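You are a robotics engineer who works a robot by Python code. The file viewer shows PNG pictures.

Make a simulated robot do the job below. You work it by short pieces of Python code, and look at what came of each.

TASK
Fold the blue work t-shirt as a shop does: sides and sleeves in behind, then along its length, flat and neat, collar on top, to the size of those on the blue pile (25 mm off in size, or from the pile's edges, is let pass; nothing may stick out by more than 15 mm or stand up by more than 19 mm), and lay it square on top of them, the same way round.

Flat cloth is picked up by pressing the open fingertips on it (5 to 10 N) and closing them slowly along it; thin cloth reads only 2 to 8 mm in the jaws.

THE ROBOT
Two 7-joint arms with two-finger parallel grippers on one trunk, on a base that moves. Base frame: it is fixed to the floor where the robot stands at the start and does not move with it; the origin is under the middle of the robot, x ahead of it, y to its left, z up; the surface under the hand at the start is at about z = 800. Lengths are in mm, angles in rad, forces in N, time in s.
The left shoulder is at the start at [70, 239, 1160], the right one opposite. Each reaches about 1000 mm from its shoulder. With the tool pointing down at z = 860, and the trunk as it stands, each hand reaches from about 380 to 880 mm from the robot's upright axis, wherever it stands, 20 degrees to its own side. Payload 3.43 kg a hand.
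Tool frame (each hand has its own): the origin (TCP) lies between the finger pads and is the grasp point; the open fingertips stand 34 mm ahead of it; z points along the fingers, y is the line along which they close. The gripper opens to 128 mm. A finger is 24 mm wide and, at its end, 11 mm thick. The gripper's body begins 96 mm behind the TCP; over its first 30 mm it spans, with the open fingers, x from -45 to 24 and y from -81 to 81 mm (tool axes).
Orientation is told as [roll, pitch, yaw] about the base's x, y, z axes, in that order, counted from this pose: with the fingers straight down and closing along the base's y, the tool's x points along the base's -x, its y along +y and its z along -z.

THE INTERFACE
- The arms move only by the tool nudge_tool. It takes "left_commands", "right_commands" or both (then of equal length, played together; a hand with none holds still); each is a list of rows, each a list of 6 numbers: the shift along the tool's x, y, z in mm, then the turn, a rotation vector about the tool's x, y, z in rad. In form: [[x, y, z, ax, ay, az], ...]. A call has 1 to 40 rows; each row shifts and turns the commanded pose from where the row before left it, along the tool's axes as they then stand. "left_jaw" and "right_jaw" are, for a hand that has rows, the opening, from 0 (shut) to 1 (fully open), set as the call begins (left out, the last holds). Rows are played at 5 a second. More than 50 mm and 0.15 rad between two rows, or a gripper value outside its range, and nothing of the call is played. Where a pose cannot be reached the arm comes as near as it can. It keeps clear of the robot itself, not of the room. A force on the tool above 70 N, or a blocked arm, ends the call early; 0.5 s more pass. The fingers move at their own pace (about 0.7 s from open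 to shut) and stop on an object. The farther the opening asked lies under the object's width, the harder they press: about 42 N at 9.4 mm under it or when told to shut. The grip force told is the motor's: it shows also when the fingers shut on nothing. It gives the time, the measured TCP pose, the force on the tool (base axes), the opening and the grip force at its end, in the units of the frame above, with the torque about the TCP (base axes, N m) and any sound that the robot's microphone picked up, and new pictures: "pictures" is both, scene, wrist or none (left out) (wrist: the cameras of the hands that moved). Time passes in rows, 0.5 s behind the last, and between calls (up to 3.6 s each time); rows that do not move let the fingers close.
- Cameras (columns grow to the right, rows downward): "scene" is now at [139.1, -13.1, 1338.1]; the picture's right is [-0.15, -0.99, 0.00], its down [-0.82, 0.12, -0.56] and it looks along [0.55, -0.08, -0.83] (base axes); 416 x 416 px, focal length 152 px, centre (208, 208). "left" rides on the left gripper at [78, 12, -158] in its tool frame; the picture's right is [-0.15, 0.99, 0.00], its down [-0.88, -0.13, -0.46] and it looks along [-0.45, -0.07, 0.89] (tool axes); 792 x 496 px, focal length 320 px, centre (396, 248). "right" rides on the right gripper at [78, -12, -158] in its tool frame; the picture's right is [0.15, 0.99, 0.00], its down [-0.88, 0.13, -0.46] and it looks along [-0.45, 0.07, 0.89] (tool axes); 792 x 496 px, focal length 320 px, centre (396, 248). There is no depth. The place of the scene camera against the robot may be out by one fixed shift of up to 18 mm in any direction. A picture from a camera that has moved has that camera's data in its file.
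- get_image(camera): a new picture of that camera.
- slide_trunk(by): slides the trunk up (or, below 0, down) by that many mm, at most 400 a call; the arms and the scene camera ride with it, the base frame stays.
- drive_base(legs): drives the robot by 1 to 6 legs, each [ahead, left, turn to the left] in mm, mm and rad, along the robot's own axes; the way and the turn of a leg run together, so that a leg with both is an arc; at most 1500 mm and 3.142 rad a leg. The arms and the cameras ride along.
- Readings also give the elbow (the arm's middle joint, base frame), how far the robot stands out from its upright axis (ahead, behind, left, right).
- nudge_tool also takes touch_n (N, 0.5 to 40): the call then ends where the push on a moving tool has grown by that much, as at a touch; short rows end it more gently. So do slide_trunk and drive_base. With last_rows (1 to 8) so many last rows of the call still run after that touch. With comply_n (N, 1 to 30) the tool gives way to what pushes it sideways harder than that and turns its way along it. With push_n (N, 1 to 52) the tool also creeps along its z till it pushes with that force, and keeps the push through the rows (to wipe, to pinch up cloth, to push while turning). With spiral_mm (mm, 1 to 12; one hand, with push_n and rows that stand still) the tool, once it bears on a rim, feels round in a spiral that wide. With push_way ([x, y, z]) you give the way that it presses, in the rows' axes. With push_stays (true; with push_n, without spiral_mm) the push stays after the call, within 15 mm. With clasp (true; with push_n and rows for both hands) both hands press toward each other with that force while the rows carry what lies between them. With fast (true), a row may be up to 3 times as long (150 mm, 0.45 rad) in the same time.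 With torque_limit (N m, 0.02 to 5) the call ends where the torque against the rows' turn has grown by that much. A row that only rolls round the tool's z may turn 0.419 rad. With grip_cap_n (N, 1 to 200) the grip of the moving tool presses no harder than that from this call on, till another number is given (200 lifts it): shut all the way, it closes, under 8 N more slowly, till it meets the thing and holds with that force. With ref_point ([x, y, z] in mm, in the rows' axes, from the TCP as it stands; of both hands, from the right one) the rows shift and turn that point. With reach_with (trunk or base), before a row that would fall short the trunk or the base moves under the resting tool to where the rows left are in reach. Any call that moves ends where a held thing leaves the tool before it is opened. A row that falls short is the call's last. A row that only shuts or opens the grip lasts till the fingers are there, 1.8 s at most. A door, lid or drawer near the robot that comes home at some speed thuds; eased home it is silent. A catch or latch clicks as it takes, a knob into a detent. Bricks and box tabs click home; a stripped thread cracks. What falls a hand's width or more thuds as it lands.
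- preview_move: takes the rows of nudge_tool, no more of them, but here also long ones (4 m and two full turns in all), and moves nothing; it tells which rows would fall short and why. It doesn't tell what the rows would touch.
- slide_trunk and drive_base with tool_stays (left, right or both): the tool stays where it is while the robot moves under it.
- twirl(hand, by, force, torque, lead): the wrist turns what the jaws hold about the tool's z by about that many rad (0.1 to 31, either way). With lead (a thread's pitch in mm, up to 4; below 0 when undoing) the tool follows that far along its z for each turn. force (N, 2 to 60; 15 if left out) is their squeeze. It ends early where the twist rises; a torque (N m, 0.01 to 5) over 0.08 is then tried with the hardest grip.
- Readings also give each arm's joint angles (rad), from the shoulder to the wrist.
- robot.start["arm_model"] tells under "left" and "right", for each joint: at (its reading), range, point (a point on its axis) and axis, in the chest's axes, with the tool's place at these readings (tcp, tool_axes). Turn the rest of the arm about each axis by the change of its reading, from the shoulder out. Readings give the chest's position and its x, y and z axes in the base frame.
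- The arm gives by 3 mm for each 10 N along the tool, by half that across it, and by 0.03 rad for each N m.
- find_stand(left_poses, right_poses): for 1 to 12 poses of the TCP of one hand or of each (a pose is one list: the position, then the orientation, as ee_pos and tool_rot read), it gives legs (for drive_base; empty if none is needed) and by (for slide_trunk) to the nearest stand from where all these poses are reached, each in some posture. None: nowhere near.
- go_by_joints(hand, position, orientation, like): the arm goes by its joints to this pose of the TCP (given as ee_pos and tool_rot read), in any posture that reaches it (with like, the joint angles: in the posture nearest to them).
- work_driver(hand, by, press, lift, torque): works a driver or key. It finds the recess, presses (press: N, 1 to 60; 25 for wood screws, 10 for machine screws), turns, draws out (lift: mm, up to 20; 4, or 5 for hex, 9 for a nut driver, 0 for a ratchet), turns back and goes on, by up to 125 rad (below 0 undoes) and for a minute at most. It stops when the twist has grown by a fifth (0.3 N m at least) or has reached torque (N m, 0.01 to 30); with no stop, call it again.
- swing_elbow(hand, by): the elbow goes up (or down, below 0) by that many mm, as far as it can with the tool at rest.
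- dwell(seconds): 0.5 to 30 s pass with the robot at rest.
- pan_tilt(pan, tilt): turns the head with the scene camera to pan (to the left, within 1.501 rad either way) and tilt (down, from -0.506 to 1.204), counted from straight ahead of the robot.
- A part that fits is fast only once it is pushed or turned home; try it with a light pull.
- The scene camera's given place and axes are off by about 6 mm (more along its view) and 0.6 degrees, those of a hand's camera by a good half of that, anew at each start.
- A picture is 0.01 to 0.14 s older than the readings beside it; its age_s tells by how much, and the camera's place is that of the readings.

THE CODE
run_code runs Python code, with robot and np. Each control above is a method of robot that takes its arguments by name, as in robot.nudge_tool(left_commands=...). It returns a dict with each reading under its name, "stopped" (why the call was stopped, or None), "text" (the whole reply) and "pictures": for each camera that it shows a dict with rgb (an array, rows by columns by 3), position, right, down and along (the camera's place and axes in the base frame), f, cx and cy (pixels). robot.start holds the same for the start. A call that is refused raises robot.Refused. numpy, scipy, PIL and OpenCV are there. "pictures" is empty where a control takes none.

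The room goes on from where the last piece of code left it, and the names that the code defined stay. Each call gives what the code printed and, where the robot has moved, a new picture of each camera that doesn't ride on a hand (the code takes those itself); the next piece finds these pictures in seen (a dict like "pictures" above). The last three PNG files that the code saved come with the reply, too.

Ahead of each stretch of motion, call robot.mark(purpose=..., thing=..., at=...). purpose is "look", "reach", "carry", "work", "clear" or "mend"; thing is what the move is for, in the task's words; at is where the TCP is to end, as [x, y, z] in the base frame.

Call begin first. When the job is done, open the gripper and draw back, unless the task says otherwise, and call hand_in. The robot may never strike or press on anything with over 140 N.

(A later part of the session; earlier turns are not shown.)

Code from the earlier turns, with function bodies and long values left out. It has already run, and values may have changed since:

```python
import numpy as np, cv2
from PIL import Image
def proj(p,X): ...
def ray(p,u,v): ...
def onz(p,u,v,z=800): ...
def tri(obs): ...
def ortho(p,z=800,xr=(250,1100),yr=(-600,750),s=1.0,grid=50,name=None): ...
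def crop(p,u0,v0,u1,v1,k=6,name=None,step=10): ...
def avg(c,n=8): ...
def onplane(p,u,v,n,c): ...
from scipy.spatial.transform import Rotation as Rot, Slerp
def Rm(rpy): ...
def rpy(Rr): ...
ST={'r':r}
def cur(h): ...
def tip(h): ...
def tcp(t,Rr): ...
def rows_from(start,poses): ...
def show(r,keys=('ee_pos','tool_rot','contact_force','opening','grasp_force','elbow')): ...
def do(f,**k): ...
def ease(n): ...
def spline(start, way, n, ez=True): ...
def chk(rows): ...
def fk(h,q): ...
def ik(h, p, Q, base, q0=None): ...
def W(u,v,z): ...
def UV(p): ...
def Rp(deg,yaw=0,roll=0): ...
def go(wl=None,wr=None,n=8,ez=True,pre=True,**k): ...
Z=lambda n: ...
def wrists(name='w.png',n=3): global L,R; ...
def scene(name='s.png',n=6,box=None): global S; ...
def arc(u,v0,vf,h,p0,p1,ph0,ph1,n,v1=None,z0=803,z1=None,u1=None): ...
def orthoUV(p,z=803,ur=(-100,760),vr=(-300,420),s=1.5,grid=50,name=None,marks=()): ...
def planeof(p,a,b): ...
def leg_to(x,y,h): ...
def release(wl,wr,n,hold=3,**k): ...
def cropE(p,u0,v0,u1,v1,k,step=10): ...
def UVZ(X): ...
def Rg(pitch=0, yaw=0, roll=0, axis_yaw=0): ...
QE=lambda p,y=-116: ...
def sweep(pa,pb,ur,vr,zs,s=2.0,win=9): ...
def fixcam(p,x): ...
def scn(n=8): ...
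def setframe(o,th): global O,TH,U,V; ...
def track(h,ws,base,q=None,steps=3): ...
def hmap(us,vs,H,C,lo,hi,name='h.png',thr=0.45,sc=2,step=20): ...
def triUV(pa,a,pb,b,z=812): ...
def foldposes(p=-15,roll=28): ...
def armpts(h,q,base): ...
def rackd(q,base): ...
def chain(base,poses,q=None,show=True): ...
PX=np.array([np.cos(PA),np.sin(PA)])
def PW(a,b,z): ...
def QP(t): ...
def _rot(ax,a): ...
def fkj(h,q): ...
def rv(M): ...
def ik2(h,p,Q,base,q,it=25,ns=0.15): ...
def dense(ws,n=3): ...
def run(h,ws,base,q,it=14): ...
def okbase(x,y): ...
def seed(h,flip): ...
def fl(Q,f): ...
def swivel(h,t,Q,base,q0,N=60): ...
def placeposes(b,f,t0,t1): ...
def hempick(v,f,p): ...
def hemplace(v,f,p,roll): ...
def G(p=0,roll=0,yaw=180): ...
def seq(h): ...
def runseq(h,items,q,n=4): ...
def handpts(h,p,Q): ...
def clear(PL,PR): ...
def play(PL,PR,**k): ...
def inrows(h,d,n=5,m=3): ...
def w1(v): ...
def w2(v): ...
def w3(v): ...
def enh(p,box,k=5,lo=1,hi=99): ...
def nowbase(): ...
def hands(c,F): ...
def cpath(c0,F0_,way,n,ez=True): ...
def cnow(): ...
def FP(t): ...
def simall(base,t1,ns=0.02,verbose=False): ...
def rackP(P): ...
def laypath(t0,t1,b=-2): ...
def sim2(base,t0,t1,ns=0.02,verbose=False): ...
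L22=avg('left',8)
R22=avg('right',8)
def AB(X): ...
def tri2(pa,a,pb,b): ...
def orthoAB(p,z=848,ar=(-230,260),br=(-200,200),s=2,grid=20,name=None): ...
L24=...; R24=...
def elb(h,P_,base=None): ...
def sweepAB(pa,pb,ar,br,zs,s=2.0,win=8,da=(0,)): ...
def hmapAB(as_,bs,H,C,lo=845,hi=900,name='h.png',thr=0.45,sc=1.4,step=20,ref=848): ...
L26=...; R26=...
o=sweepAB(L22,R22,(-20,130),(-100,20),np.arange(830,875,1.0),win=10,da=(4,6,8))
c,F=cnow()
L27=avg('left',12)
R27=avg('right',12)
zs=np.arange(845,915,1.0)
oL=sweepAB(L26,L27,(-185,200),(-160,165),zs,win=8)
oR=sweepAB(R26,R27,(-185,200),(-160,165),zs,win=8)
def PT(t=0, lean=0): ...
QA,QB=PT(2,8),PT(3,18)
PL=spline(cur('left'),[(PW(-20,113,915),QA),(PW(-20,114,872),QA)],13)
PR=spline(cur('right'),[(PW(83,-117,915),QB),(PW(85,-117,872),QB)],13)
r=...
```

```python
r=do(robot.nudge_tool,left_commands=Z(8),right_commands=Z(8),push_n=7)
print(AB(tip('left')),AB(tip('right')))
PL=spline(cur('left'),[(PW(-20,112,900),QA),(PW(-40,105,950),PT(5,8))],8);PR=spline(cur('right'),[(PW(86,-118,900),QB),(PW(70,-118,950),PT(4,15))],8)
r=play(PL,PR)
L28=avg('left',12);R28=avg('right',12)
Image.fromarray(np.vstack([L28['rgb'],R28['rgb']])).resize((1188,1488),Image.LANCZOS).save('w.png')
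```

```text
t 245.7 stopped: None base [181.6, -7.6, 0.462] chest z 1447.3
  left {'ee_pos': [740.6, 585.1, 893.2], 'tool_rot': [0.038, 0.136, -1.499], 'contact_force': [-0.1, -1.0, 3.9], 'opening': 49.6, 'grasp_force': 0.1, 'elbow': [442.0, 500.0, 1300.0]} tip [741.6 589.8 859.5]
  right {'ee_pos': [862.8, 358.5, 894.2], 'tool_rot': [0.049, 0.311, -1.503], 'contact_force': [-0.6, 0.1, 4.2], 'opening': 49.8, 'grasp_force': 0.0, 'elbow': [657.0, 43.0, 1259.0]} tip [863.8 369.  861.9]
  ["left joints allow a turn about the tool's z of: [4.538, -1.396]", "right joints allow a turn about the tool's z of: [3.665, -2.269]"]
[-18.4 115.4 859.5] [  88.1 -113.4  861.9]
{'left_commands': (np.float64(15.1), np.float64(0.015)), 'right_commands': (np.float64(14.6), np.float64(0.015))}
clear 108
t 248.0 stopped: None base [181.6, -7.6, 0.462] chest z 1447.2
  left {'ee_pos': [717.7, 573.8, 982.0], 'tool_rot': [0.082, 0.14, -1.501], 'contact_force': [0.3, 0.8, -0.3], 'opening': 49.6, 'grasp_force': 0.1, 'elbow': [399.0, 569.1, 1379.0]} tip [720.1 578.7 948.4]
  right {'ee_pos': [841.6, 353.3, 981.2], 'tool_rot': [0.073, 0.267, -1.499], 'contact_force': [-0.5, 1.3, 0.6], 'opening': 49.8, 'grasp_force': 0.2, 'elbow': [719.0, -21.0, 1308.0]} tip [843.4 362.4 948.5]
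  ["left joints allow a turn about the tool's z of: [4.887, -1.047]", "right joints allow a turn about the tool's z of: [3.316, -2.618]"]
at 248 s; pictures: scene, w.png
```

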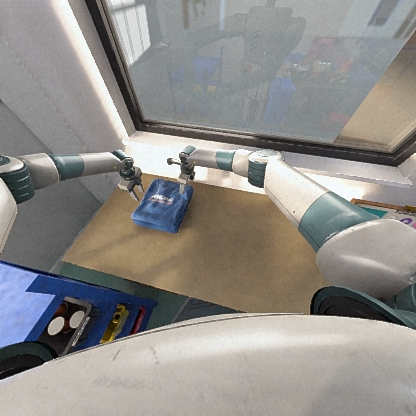

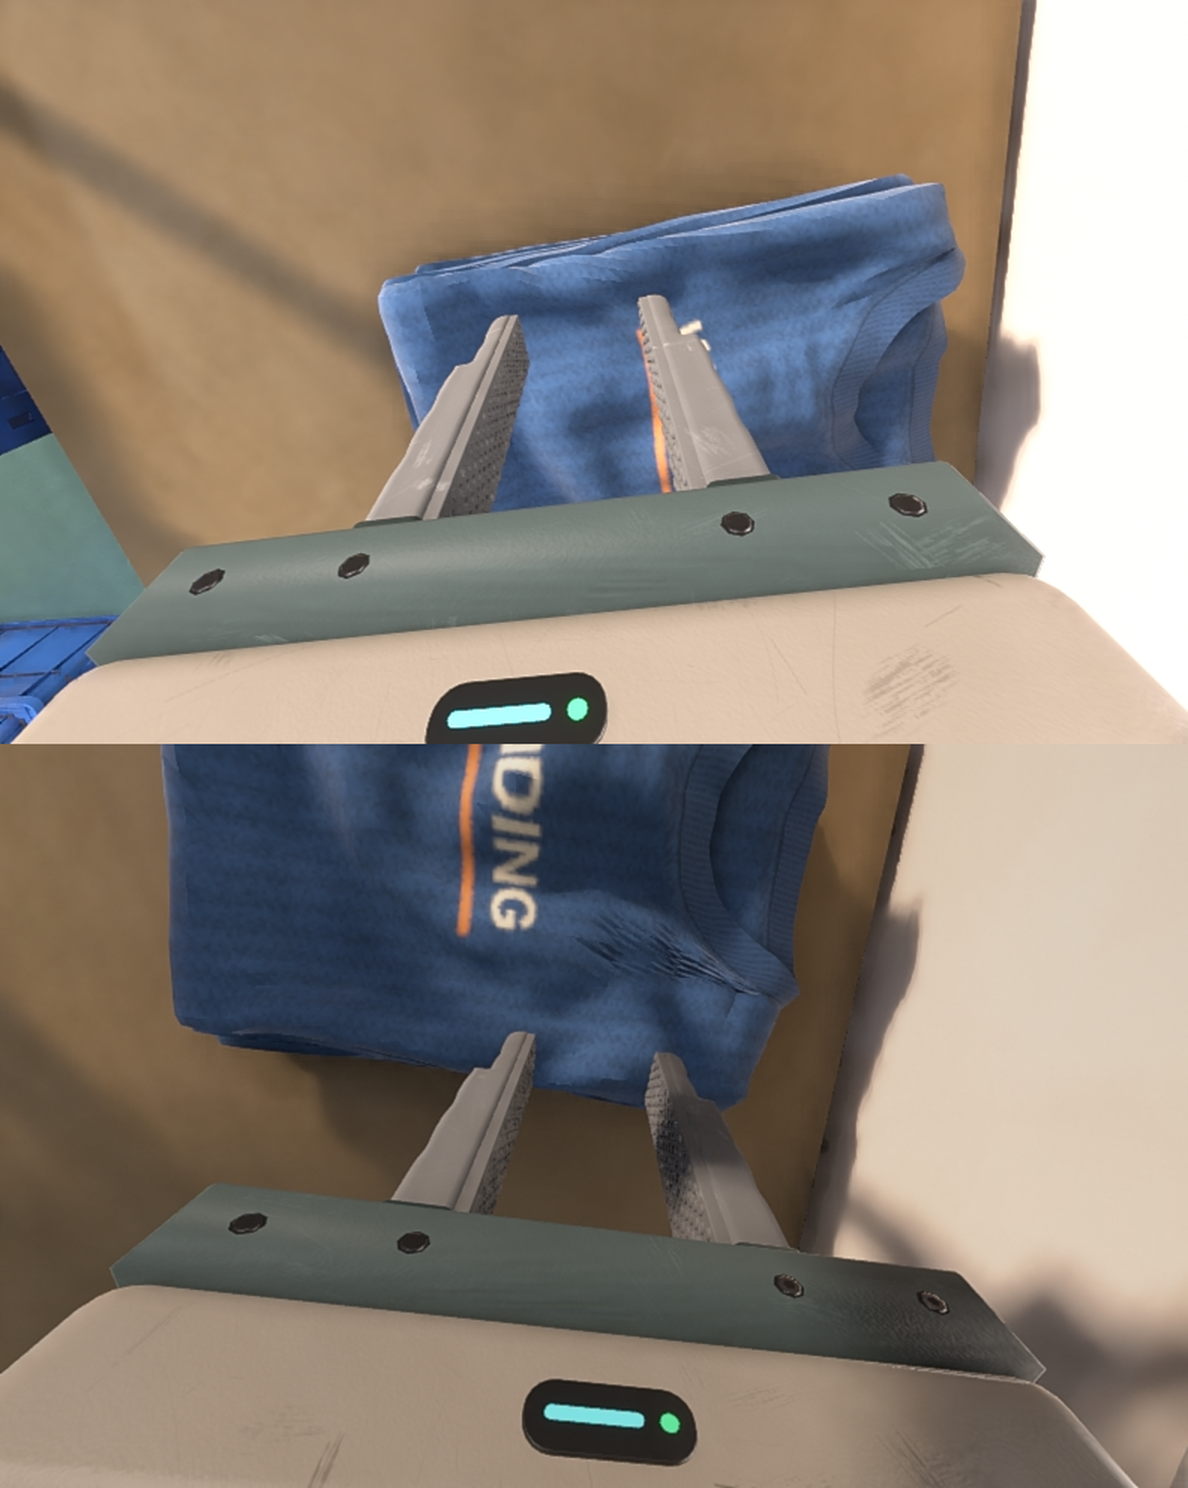

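```python
QA,QB=PT(9,12),PT(2,24)
robot.mark(purpose="work",thing="folded blue work t-shirt (pat flat)",at=[float(x) for x in tcp(PW(52,22,866),QA)])
PL=spline(cur('left'),[(PW(52,24,935),QA)],9);PR=spline(cur('right'),[(PW(-25,-113,935),QB)],9)
PL2=spline(PL[-1],[(PW(52,22,860),QA)],4);PR2=spline(PR[-1],[(PW(-25,-113,860),QB)],4)
print(clear(PL+PL2,PR+PR2),elb('left',PL+PL2)[-1],elb('right',PR+PR2)[-1])
t=robot.preview_move(left_commands=rows_from(cur('left'),PL+PL2),right_commands=rows_from(cur('right'),PR+PR2))['text'];print(t)
if 'every row' in t and clear(PL+PL2,PR+PR2).min()>12:
    r=play(PL,PR,left_jaw=22/128)
    L29=avg('left',12);R29=avg('right',12)
    Image.fromarray(np.vstack([L29['rgb'],R29['rgb']])).resize((1188,1488),Image.LANCZOS).save('w.png')
    oL=sweepAB(L28,L29,(-185,200),(-160,165),zs,win=8);oR=sweepAB(R28,R29,(-185,200),(-160,165),zs,win=8)
    hmapAB(*oL,lo=855,hi=905,thr=0.35,sc=1.5,ref=852,name='h1.png');hmapAB(*oR,lo=855,hi=905,thr=0.35,sc=1.5,ref=852,name='h2.png');
```

```text
[102  93  83  67  53  43  38  37  38  37  37  36  36] ([485, 425, 1286], 0, 211) ([698, -55, 1240], 0, 0)
every row is in reach
{'left_commands': (np.float64(17.9), np.float64(0.015)), 'right_commands': (np.float64(13.3), np.float64(0.023))}
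clear 37
t 250.7 stopped: None base [181.6, -7.5, 0.462] chest z 1447.2
  left {'ee_pos': [813.9, 495.7, 967.9], 'tool_rot': [0.159, 0.208, -1.496], 'contact_force': [-0.3, 0.8, -0.3], 'opening': 23.8, 'grasp_force': 0.1, 'elbow': [475.0, 482.0, 1351.0]} tip [818.8 503.  935.1]
  right {'ee_pos': [750.6, 346.7, 966.8], 'tool_rot': [0.038, 0.414, -1.496], 'contact_force': [0.1, 1.4, 0.7], 'opening': 49.8, 'grasp_force': 0.0, 'elbow': [730.0, -76.0, 1282.0]} tip [750.9 360.4 935.7]
  ["left joints allow a turn about the tool's z of: [4.887, -1.047]", "right joints allow a turn about the tool's z of: [3.665, -2.967]"]
at 251 s; pictures: scene, w.png, h1.png, h2.png
```

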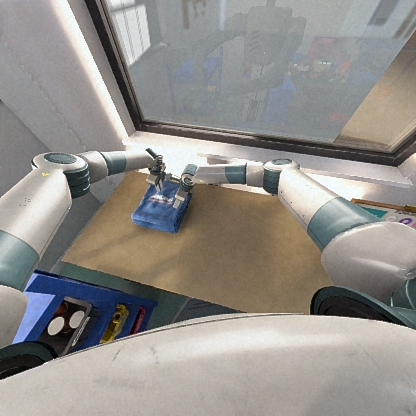

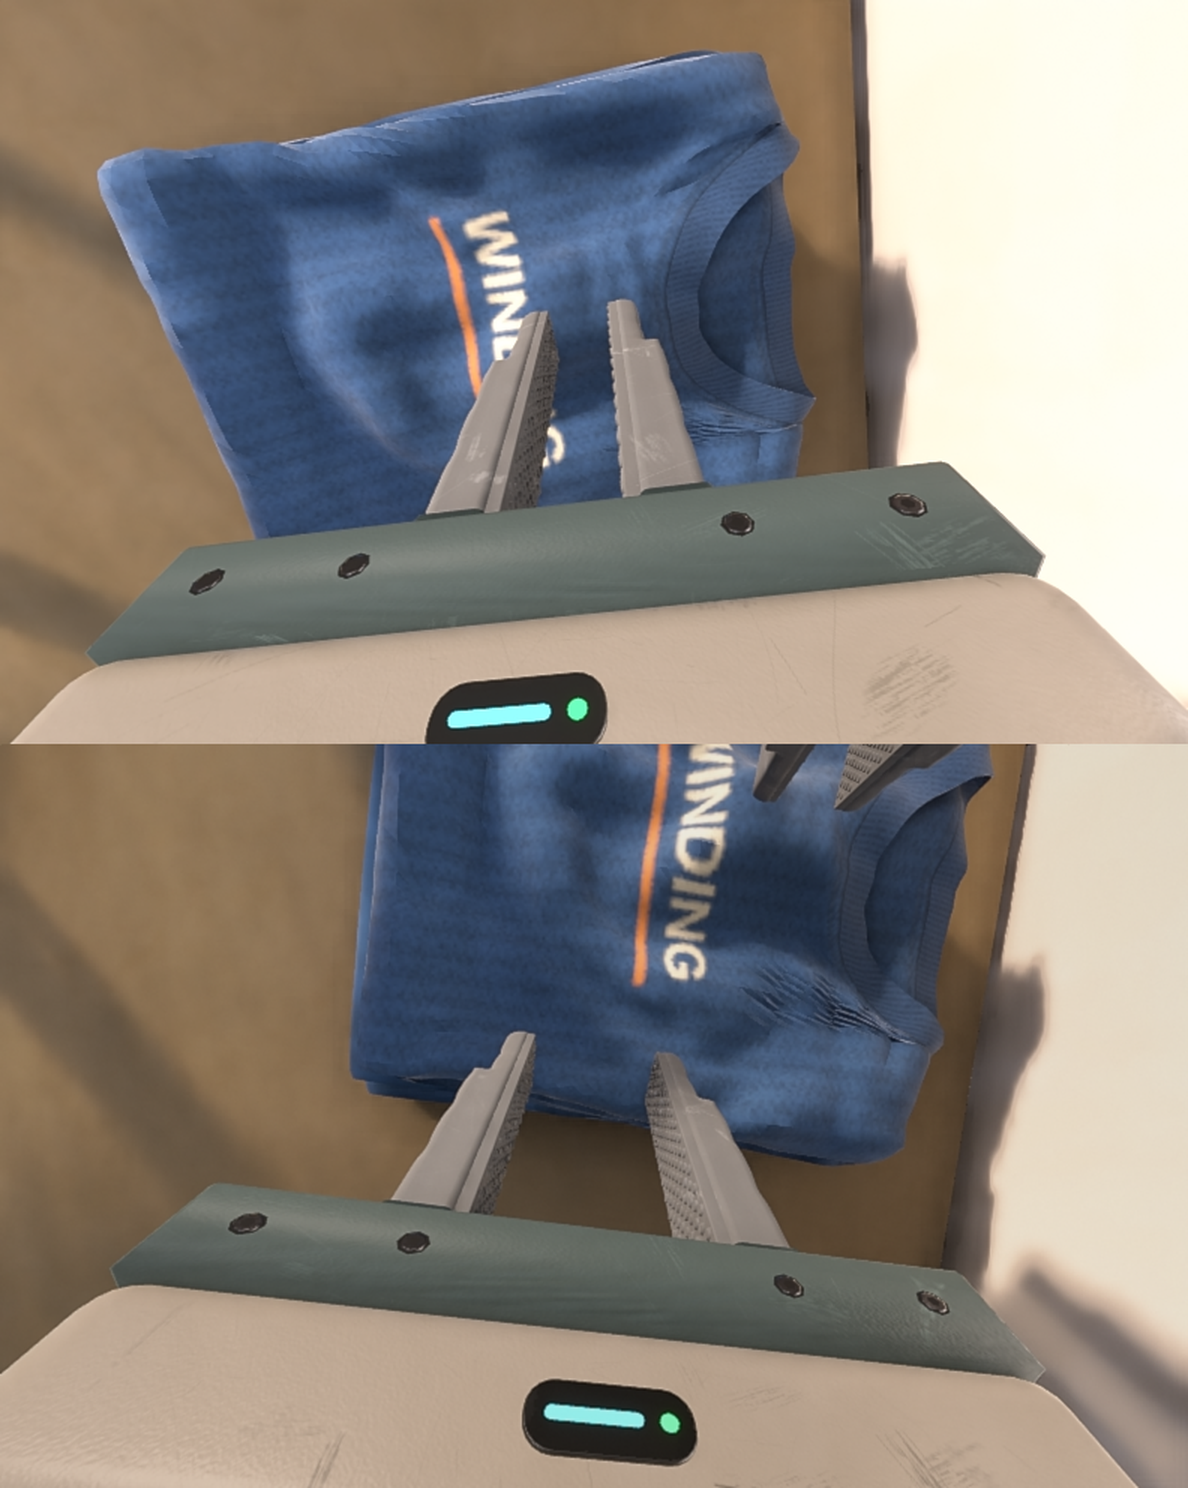

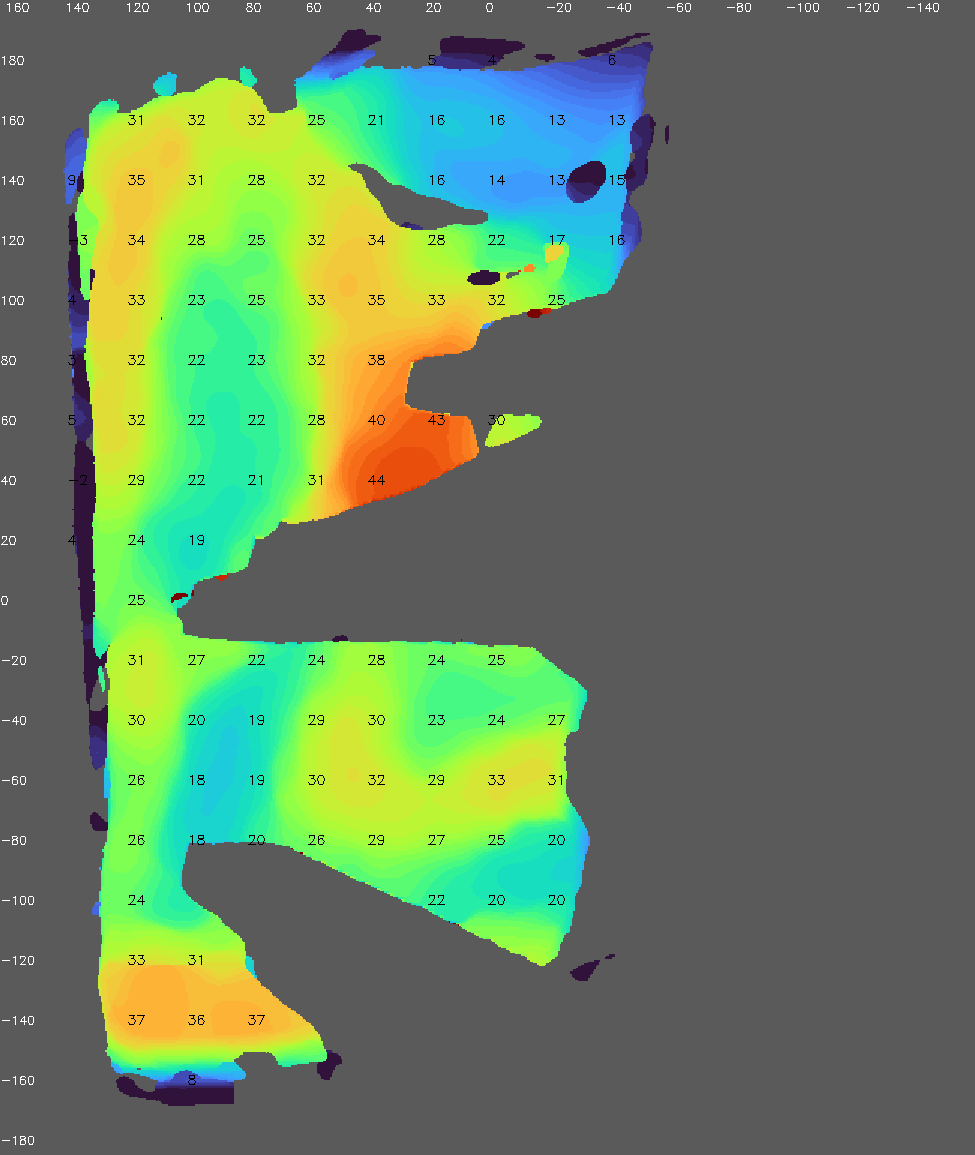

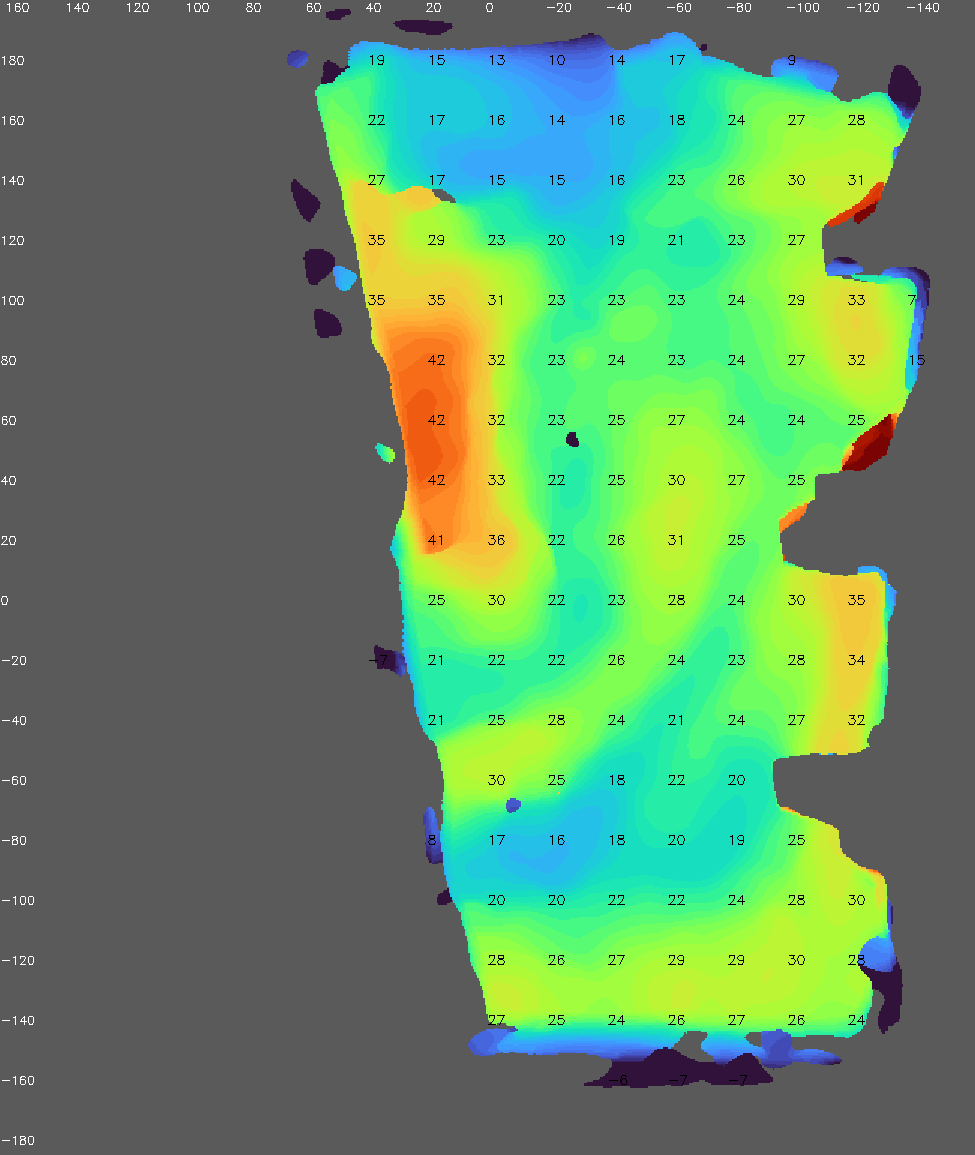

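```python
def pat(h,a,b,z,Q,up,Qup=None,nd=9,nh=3,nu=7):
    d=spline(cur(h),[(PW(a,b,900),Q),(PW(a,b,z),Q)],nd)
    return d+[d[-1]]*nh+spline(d[-1],[(PW(a,b,900),Q),(up,Q if Qup is None else Qup)],nu)
PL=pat('left',52,26,864,QA,PW(35,50,945));PR=pat('right',-20,-115,862,QB,PW(-20,-135,950))
r=play(PL,PR,left_jaw=33/128)
L30=avg('left',12);R30=avg('right',12)
Image.fromarray(np.vstack([L30['rgb'],R30['rgb']])).resize((1188,1488),Image.LANCZOS).save('w.png')
print(AB(L30['position']),AB(R30['position']))
o=sweepAB(L30,R30,(-185,200),(-160,165),zs,win=8,da=(4,5,6,7))
hmapAB(*o,lo=855,hi=905,thr=0.3,sc=1.5,ref=852,name='h1.png');
```

```text
{'left_commands': (np.float64(15.9), np.float64(0.001)), 'right_commands': (np.float64(16.4), np.float64(0.002))}
clear 38
t 255.8 stopped: None base [181.6, -7.5, 0.462] chest z 1448.0
  left {'ee_pos': [794.2, 520.8, 977.8], 'tool_rot': [0.154, 0.215, -1.506], 'contact_force': [-0.2, 0.5, -0.4], 'opening': 32.9, 'grasp_force': 0.0, 'elbow': [459.0, 508.0, 1366.0]} tip [798.9 528.3 945. ]
  right {'ee_pos': [757.1, 326.8, 980.5], 'tool_rot': [0.033, 0.421, -1.508], 'contact_force': [0.2, 1.9, 0.6], 'opening': 49.8, 'grasp_force': 0.0, 'elbow': [739.0, -98.0, 1291.0]} tip [757.3 340.7 949.5]
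  ["left joints allow a turn about the tool's z of: [4.887, -1.047]", "right joints allow a turn about the tool's z of: [3.665, -3.142]"]
[  16.2   85.4 1149. ] [ -37.4 -140.7 1155.7]
4 21158; 5 35384; 6 43954; 7 26076;
at 256 s; pictures: scene, w.png, h1.png
```

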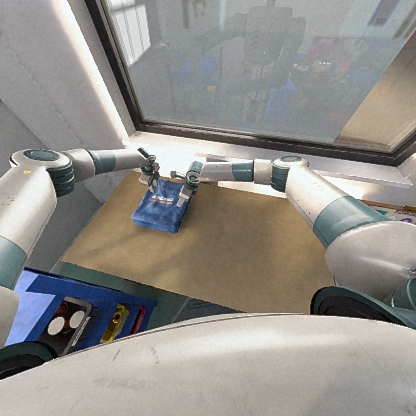

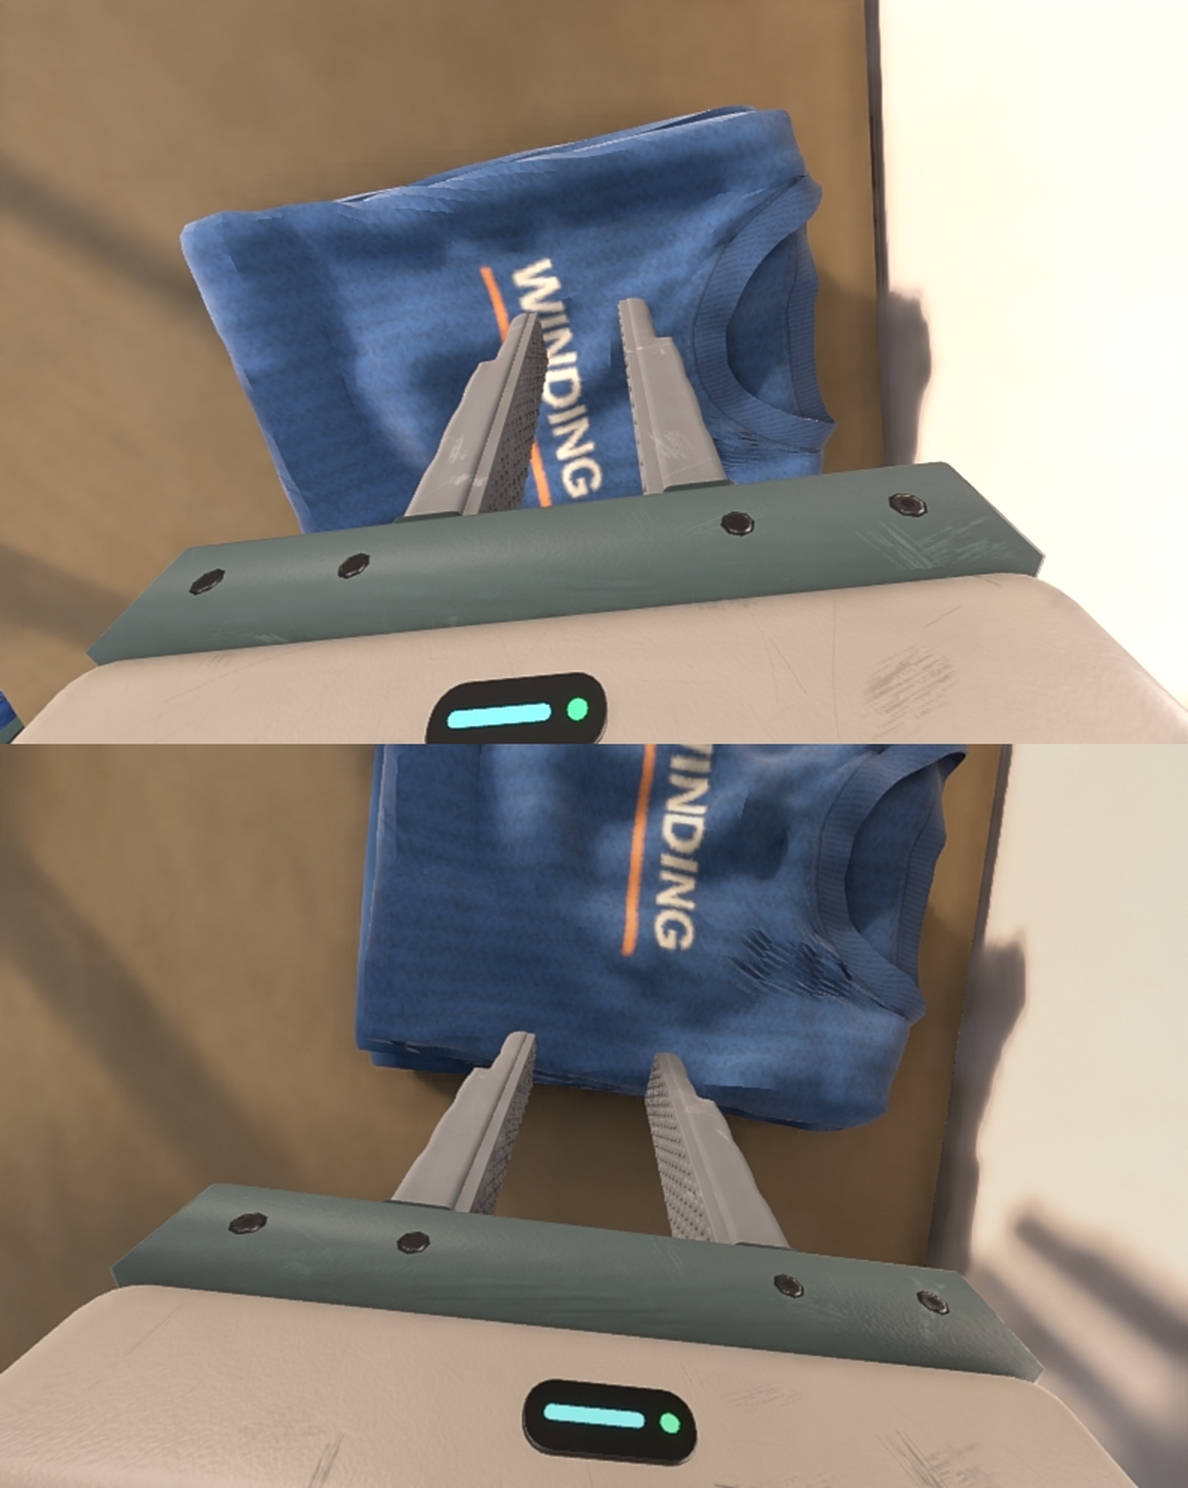

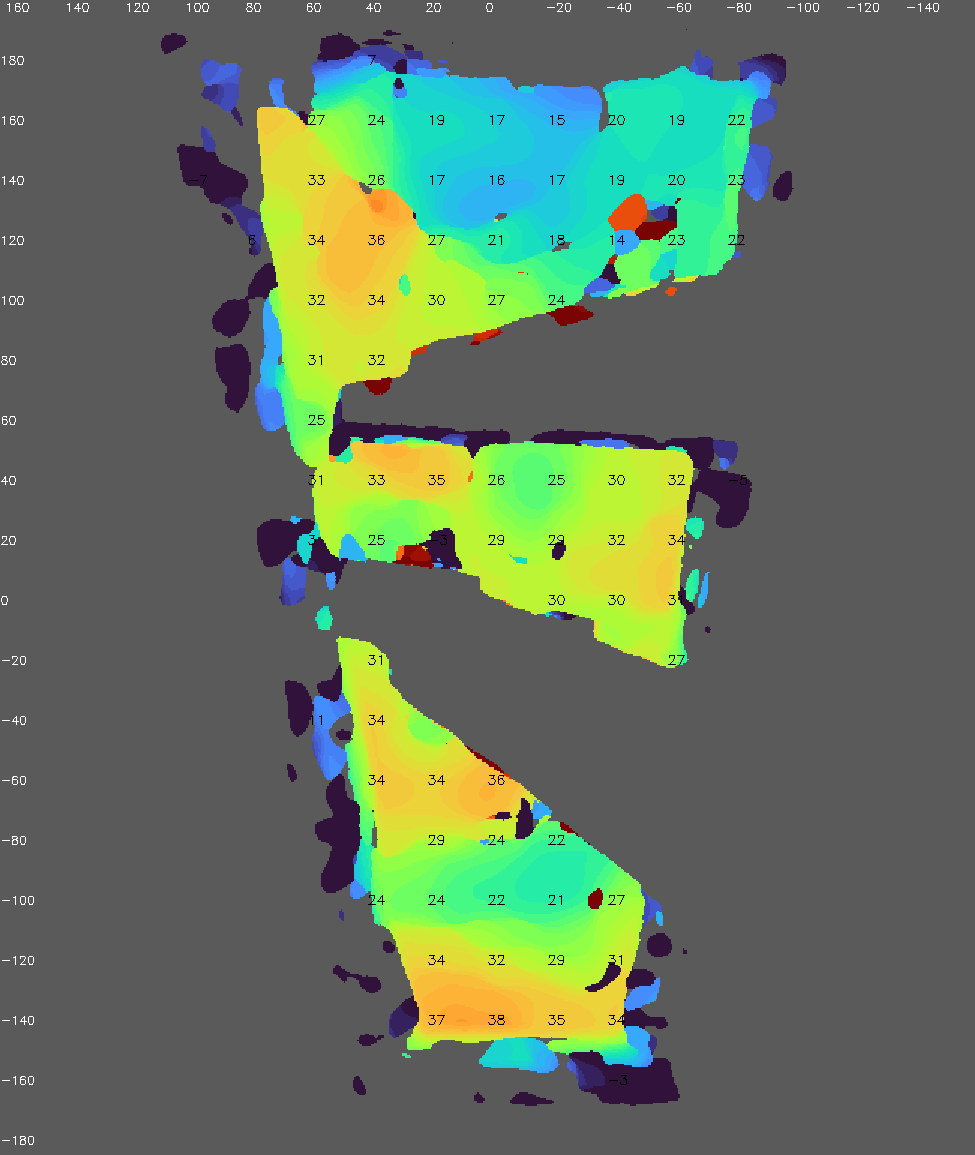

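```python
QA=PT(4,3)
robot.mark(purpose="work",thing="folded blue work t-shirt (pat flat)",at=[float(x) for x in tcp(PW(-130,100,864),QA)])
p1=spline(cur('left'),[(PW(-100,28,925),PT(5,5)),(PW(-130,22,893),QA),(PW(-131,22,864),QA)],13)
p2=spline(p1[-1],[(PW(-131,26,893),QA),(PW(-131,60,904),QA),(PW(-131,96,893),QA),(PW(-131,100,865),QA)],11)
p3=spline(p2[-1],[(PW(-131,100,900),QA),(PW(-140,100,960),PT(8,0))],7)
PL=p1+[p1[-1]]*2+p2+[p2[-1]]*2+p3
pr=spline(cur('right'),[(PW(-130,-195,975),PT(6,20))],11);PR=pr+[pr[-1]]*(len(PL)-11)
e=elb('left',PL);print(len(PL),min(x[2] for x in e),max(x[1] for x in e),elb('right',PR)[-1])
r=play(PL,PR,left_jaw=12/128)
L31=avg('left',12);R31=avg('right',12)
Image.fromarray(np.vstack([L31['rgb'],R31['rgb']])).resize((1188,1488),Image.LANCZOS).save('w.png')
oL=sweepAB(L30,L31,(-185,200),(-160,165),zs,win=8);oR=sweepAB(R30,R31,(-185,200),(-160,165),zs,win=8)
hmapAB(*oL,lo=855,hi=905,thr=0.35,sc=1.5,ref=852,name='h1.png');hmapAB(*oR,lo=855,hi=905,thr=0.35,sc=1.5,ref=852,name='h2.png');
```

```text
35 159 0 ([745, -132, 1294], 0, 0)
{'left_commands': (np.float64(19.8), np.float64(0.025)), 'right_commands': (np.float64(15.3), np.float64(0.012))}
clear 72
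t 263.4 stopped: None base [181.6, -7.6, 0.462] chest z 1449.1
  left {'ee_pos': [615.9, 566.4, 992.2], 'tool_rot': [0.141, -0.003, -1.499], 'contact_force': [0.5, 1.0, -0.8], 'opening': 11.8, 'grasp_force': 0.1, 'elbow': [296.0, 632.0, 1402.0]} tip [620.7 566.6 958.5]
  right {'ee_pos': [649.3, 260.8, 1007.1], 'tool_rot': [0.101, 0.353, -1.503], 'contact_force': [0.0, 1.4, 0.8], 'opening': 49.8, 'grasp_force': 0.1, 'elbow': [747.0, -135.0, 1293.0]} tip [651.9 272.7 975.4]
  ["left joints allow a turn about the tool's z of: [5.061, -0.873]", "right joints allow a turn about the tool's z of: [3.491, -4.189]"]
at 263 s; pictures: scene, w.png, h1.png, h2.png
```

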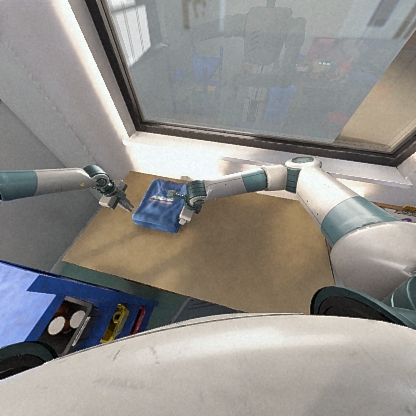

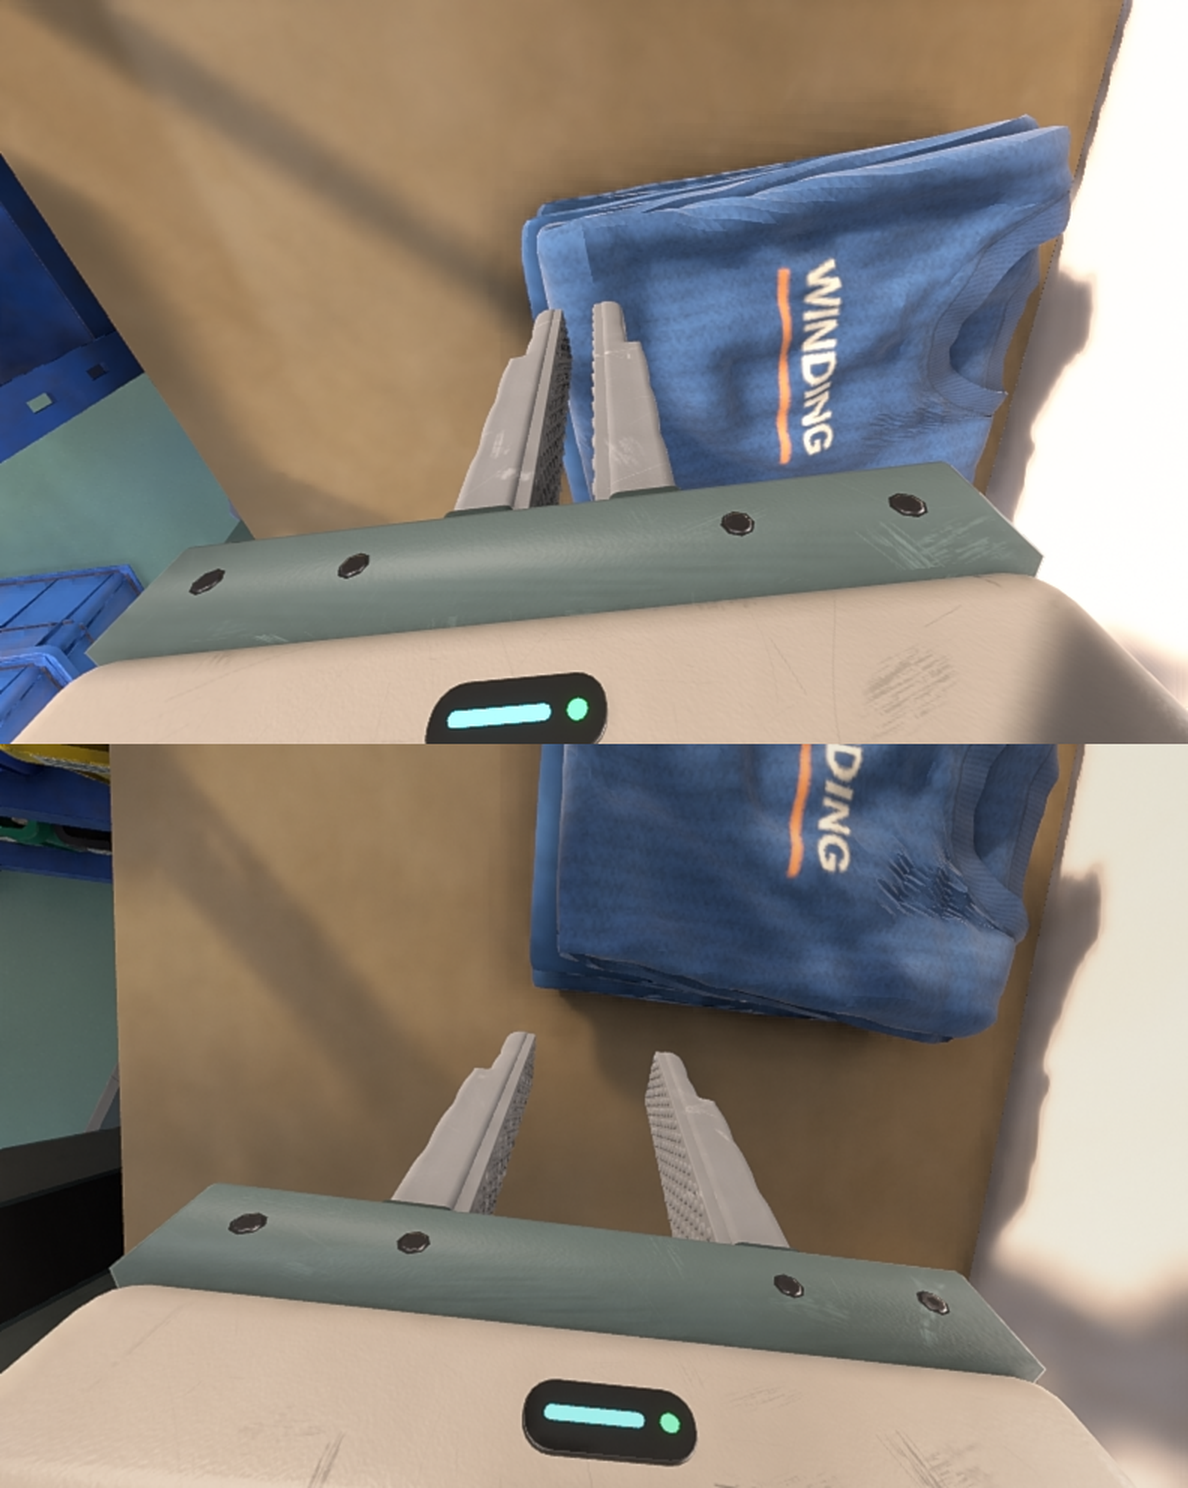

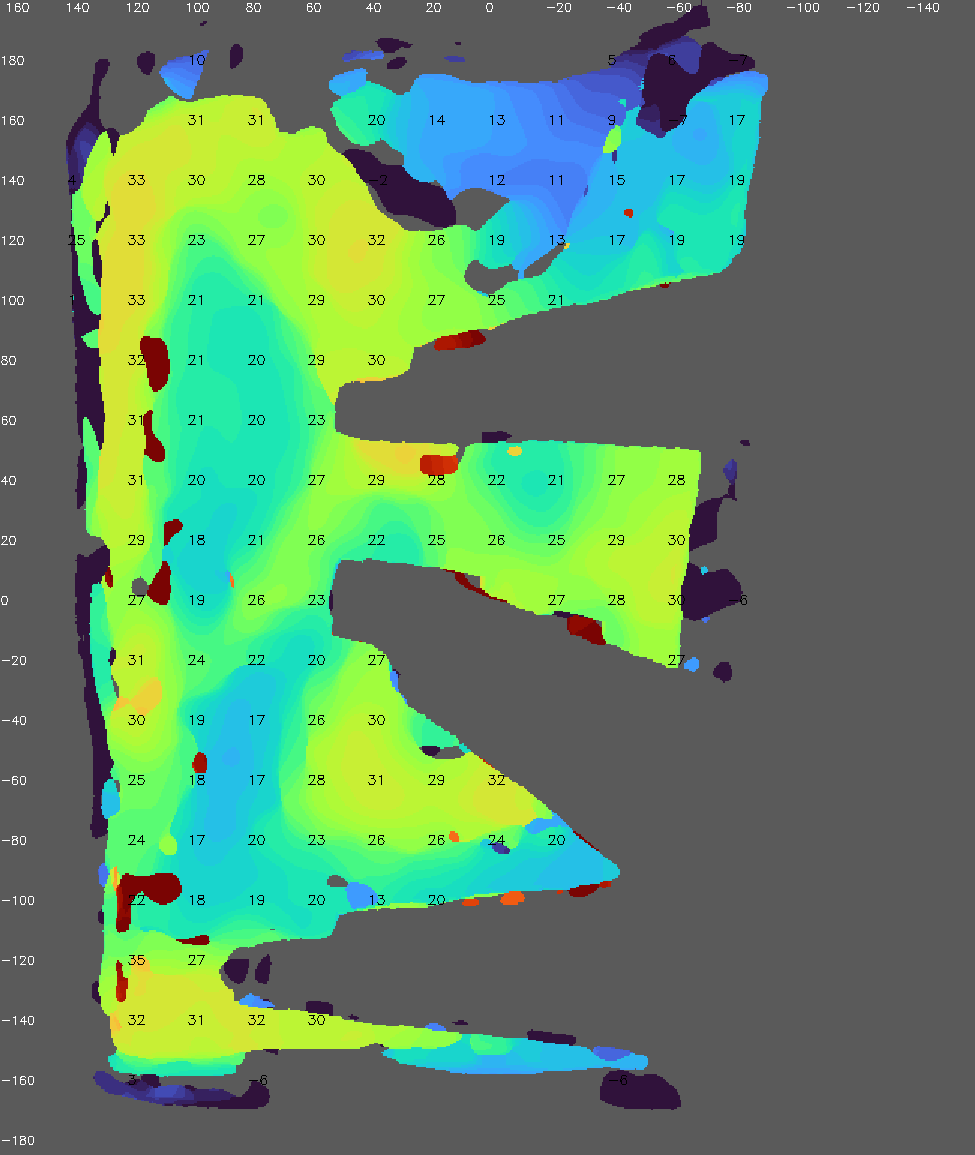

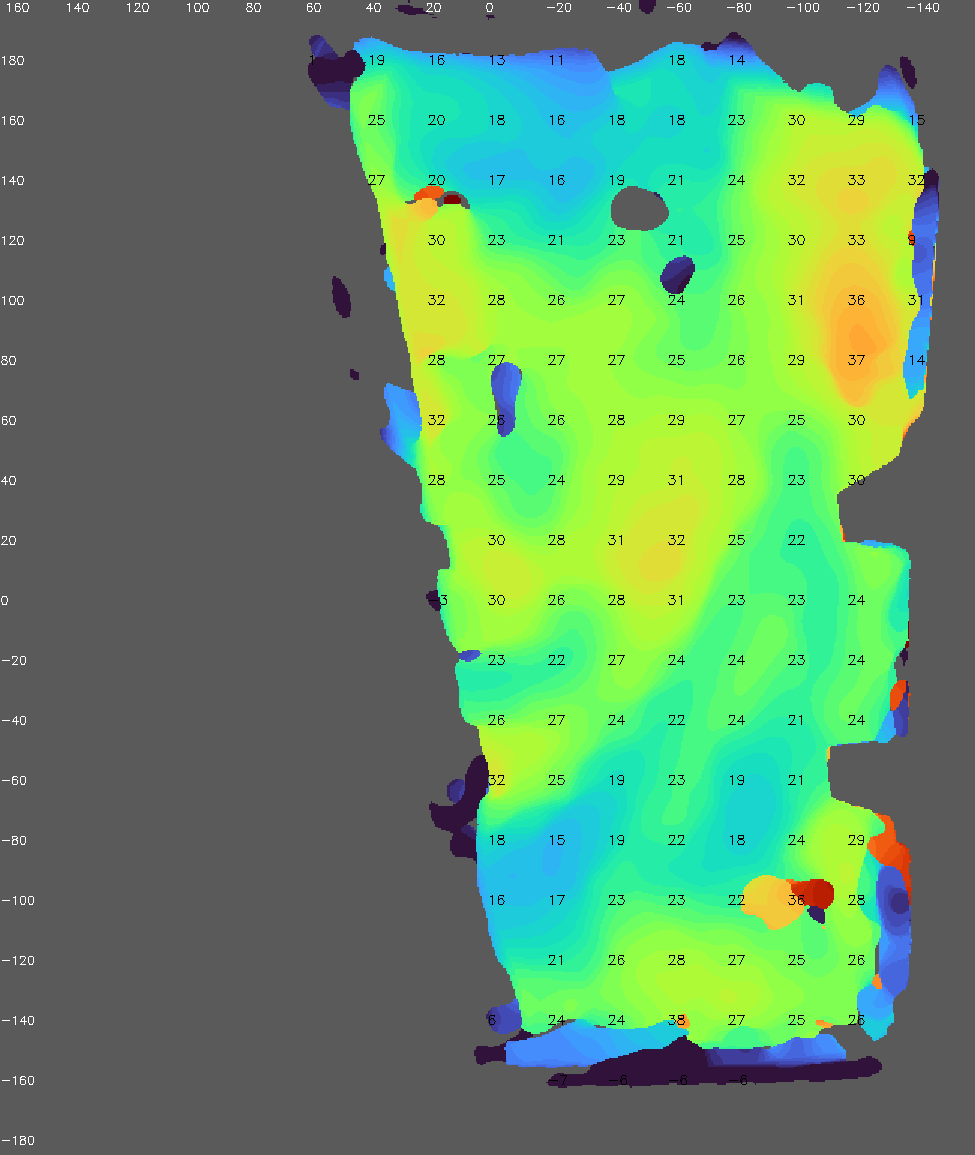

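```python
print(AB(L31['position']),AB(R31['position']))
def dim(p): 
    q=dict(p);q['rgb']=(255*(p['rgb']/255.)**0.7).astype(np.uint8);return q
a=orthoAB(dim(R31),z=862,ar=(-200,220),br=(-170,30),s=2.6,grid=10);b=orthoAB(dim(R30),z=868,ar=(-200,220),br=(-170,30),s=2.6,grid=10)
Image.fromarray(np.hstack([a,b])).save('a.png')
a=orthoAB(L31,z=862,ar=(-200,220),br=(-30,170),s=2.6,grid=10);b=orthoAB(L30,z=874,ar=(-200,220),br=(-30,170),s=2.6,grid=10)
Image.fromarray(np.hstack([a,b])).save('b.png')
S31=scn(16);Image.fromarray(S31['rgb'][160:250,115:205]).resize((1080,1080),Image.LANCZOS).save('s.png')
```

```text
[-156.9  179.  1150.4] [-160.1 -186.6 1179.9]
at 263 s; pictures: a.png, b.png, s.png
```

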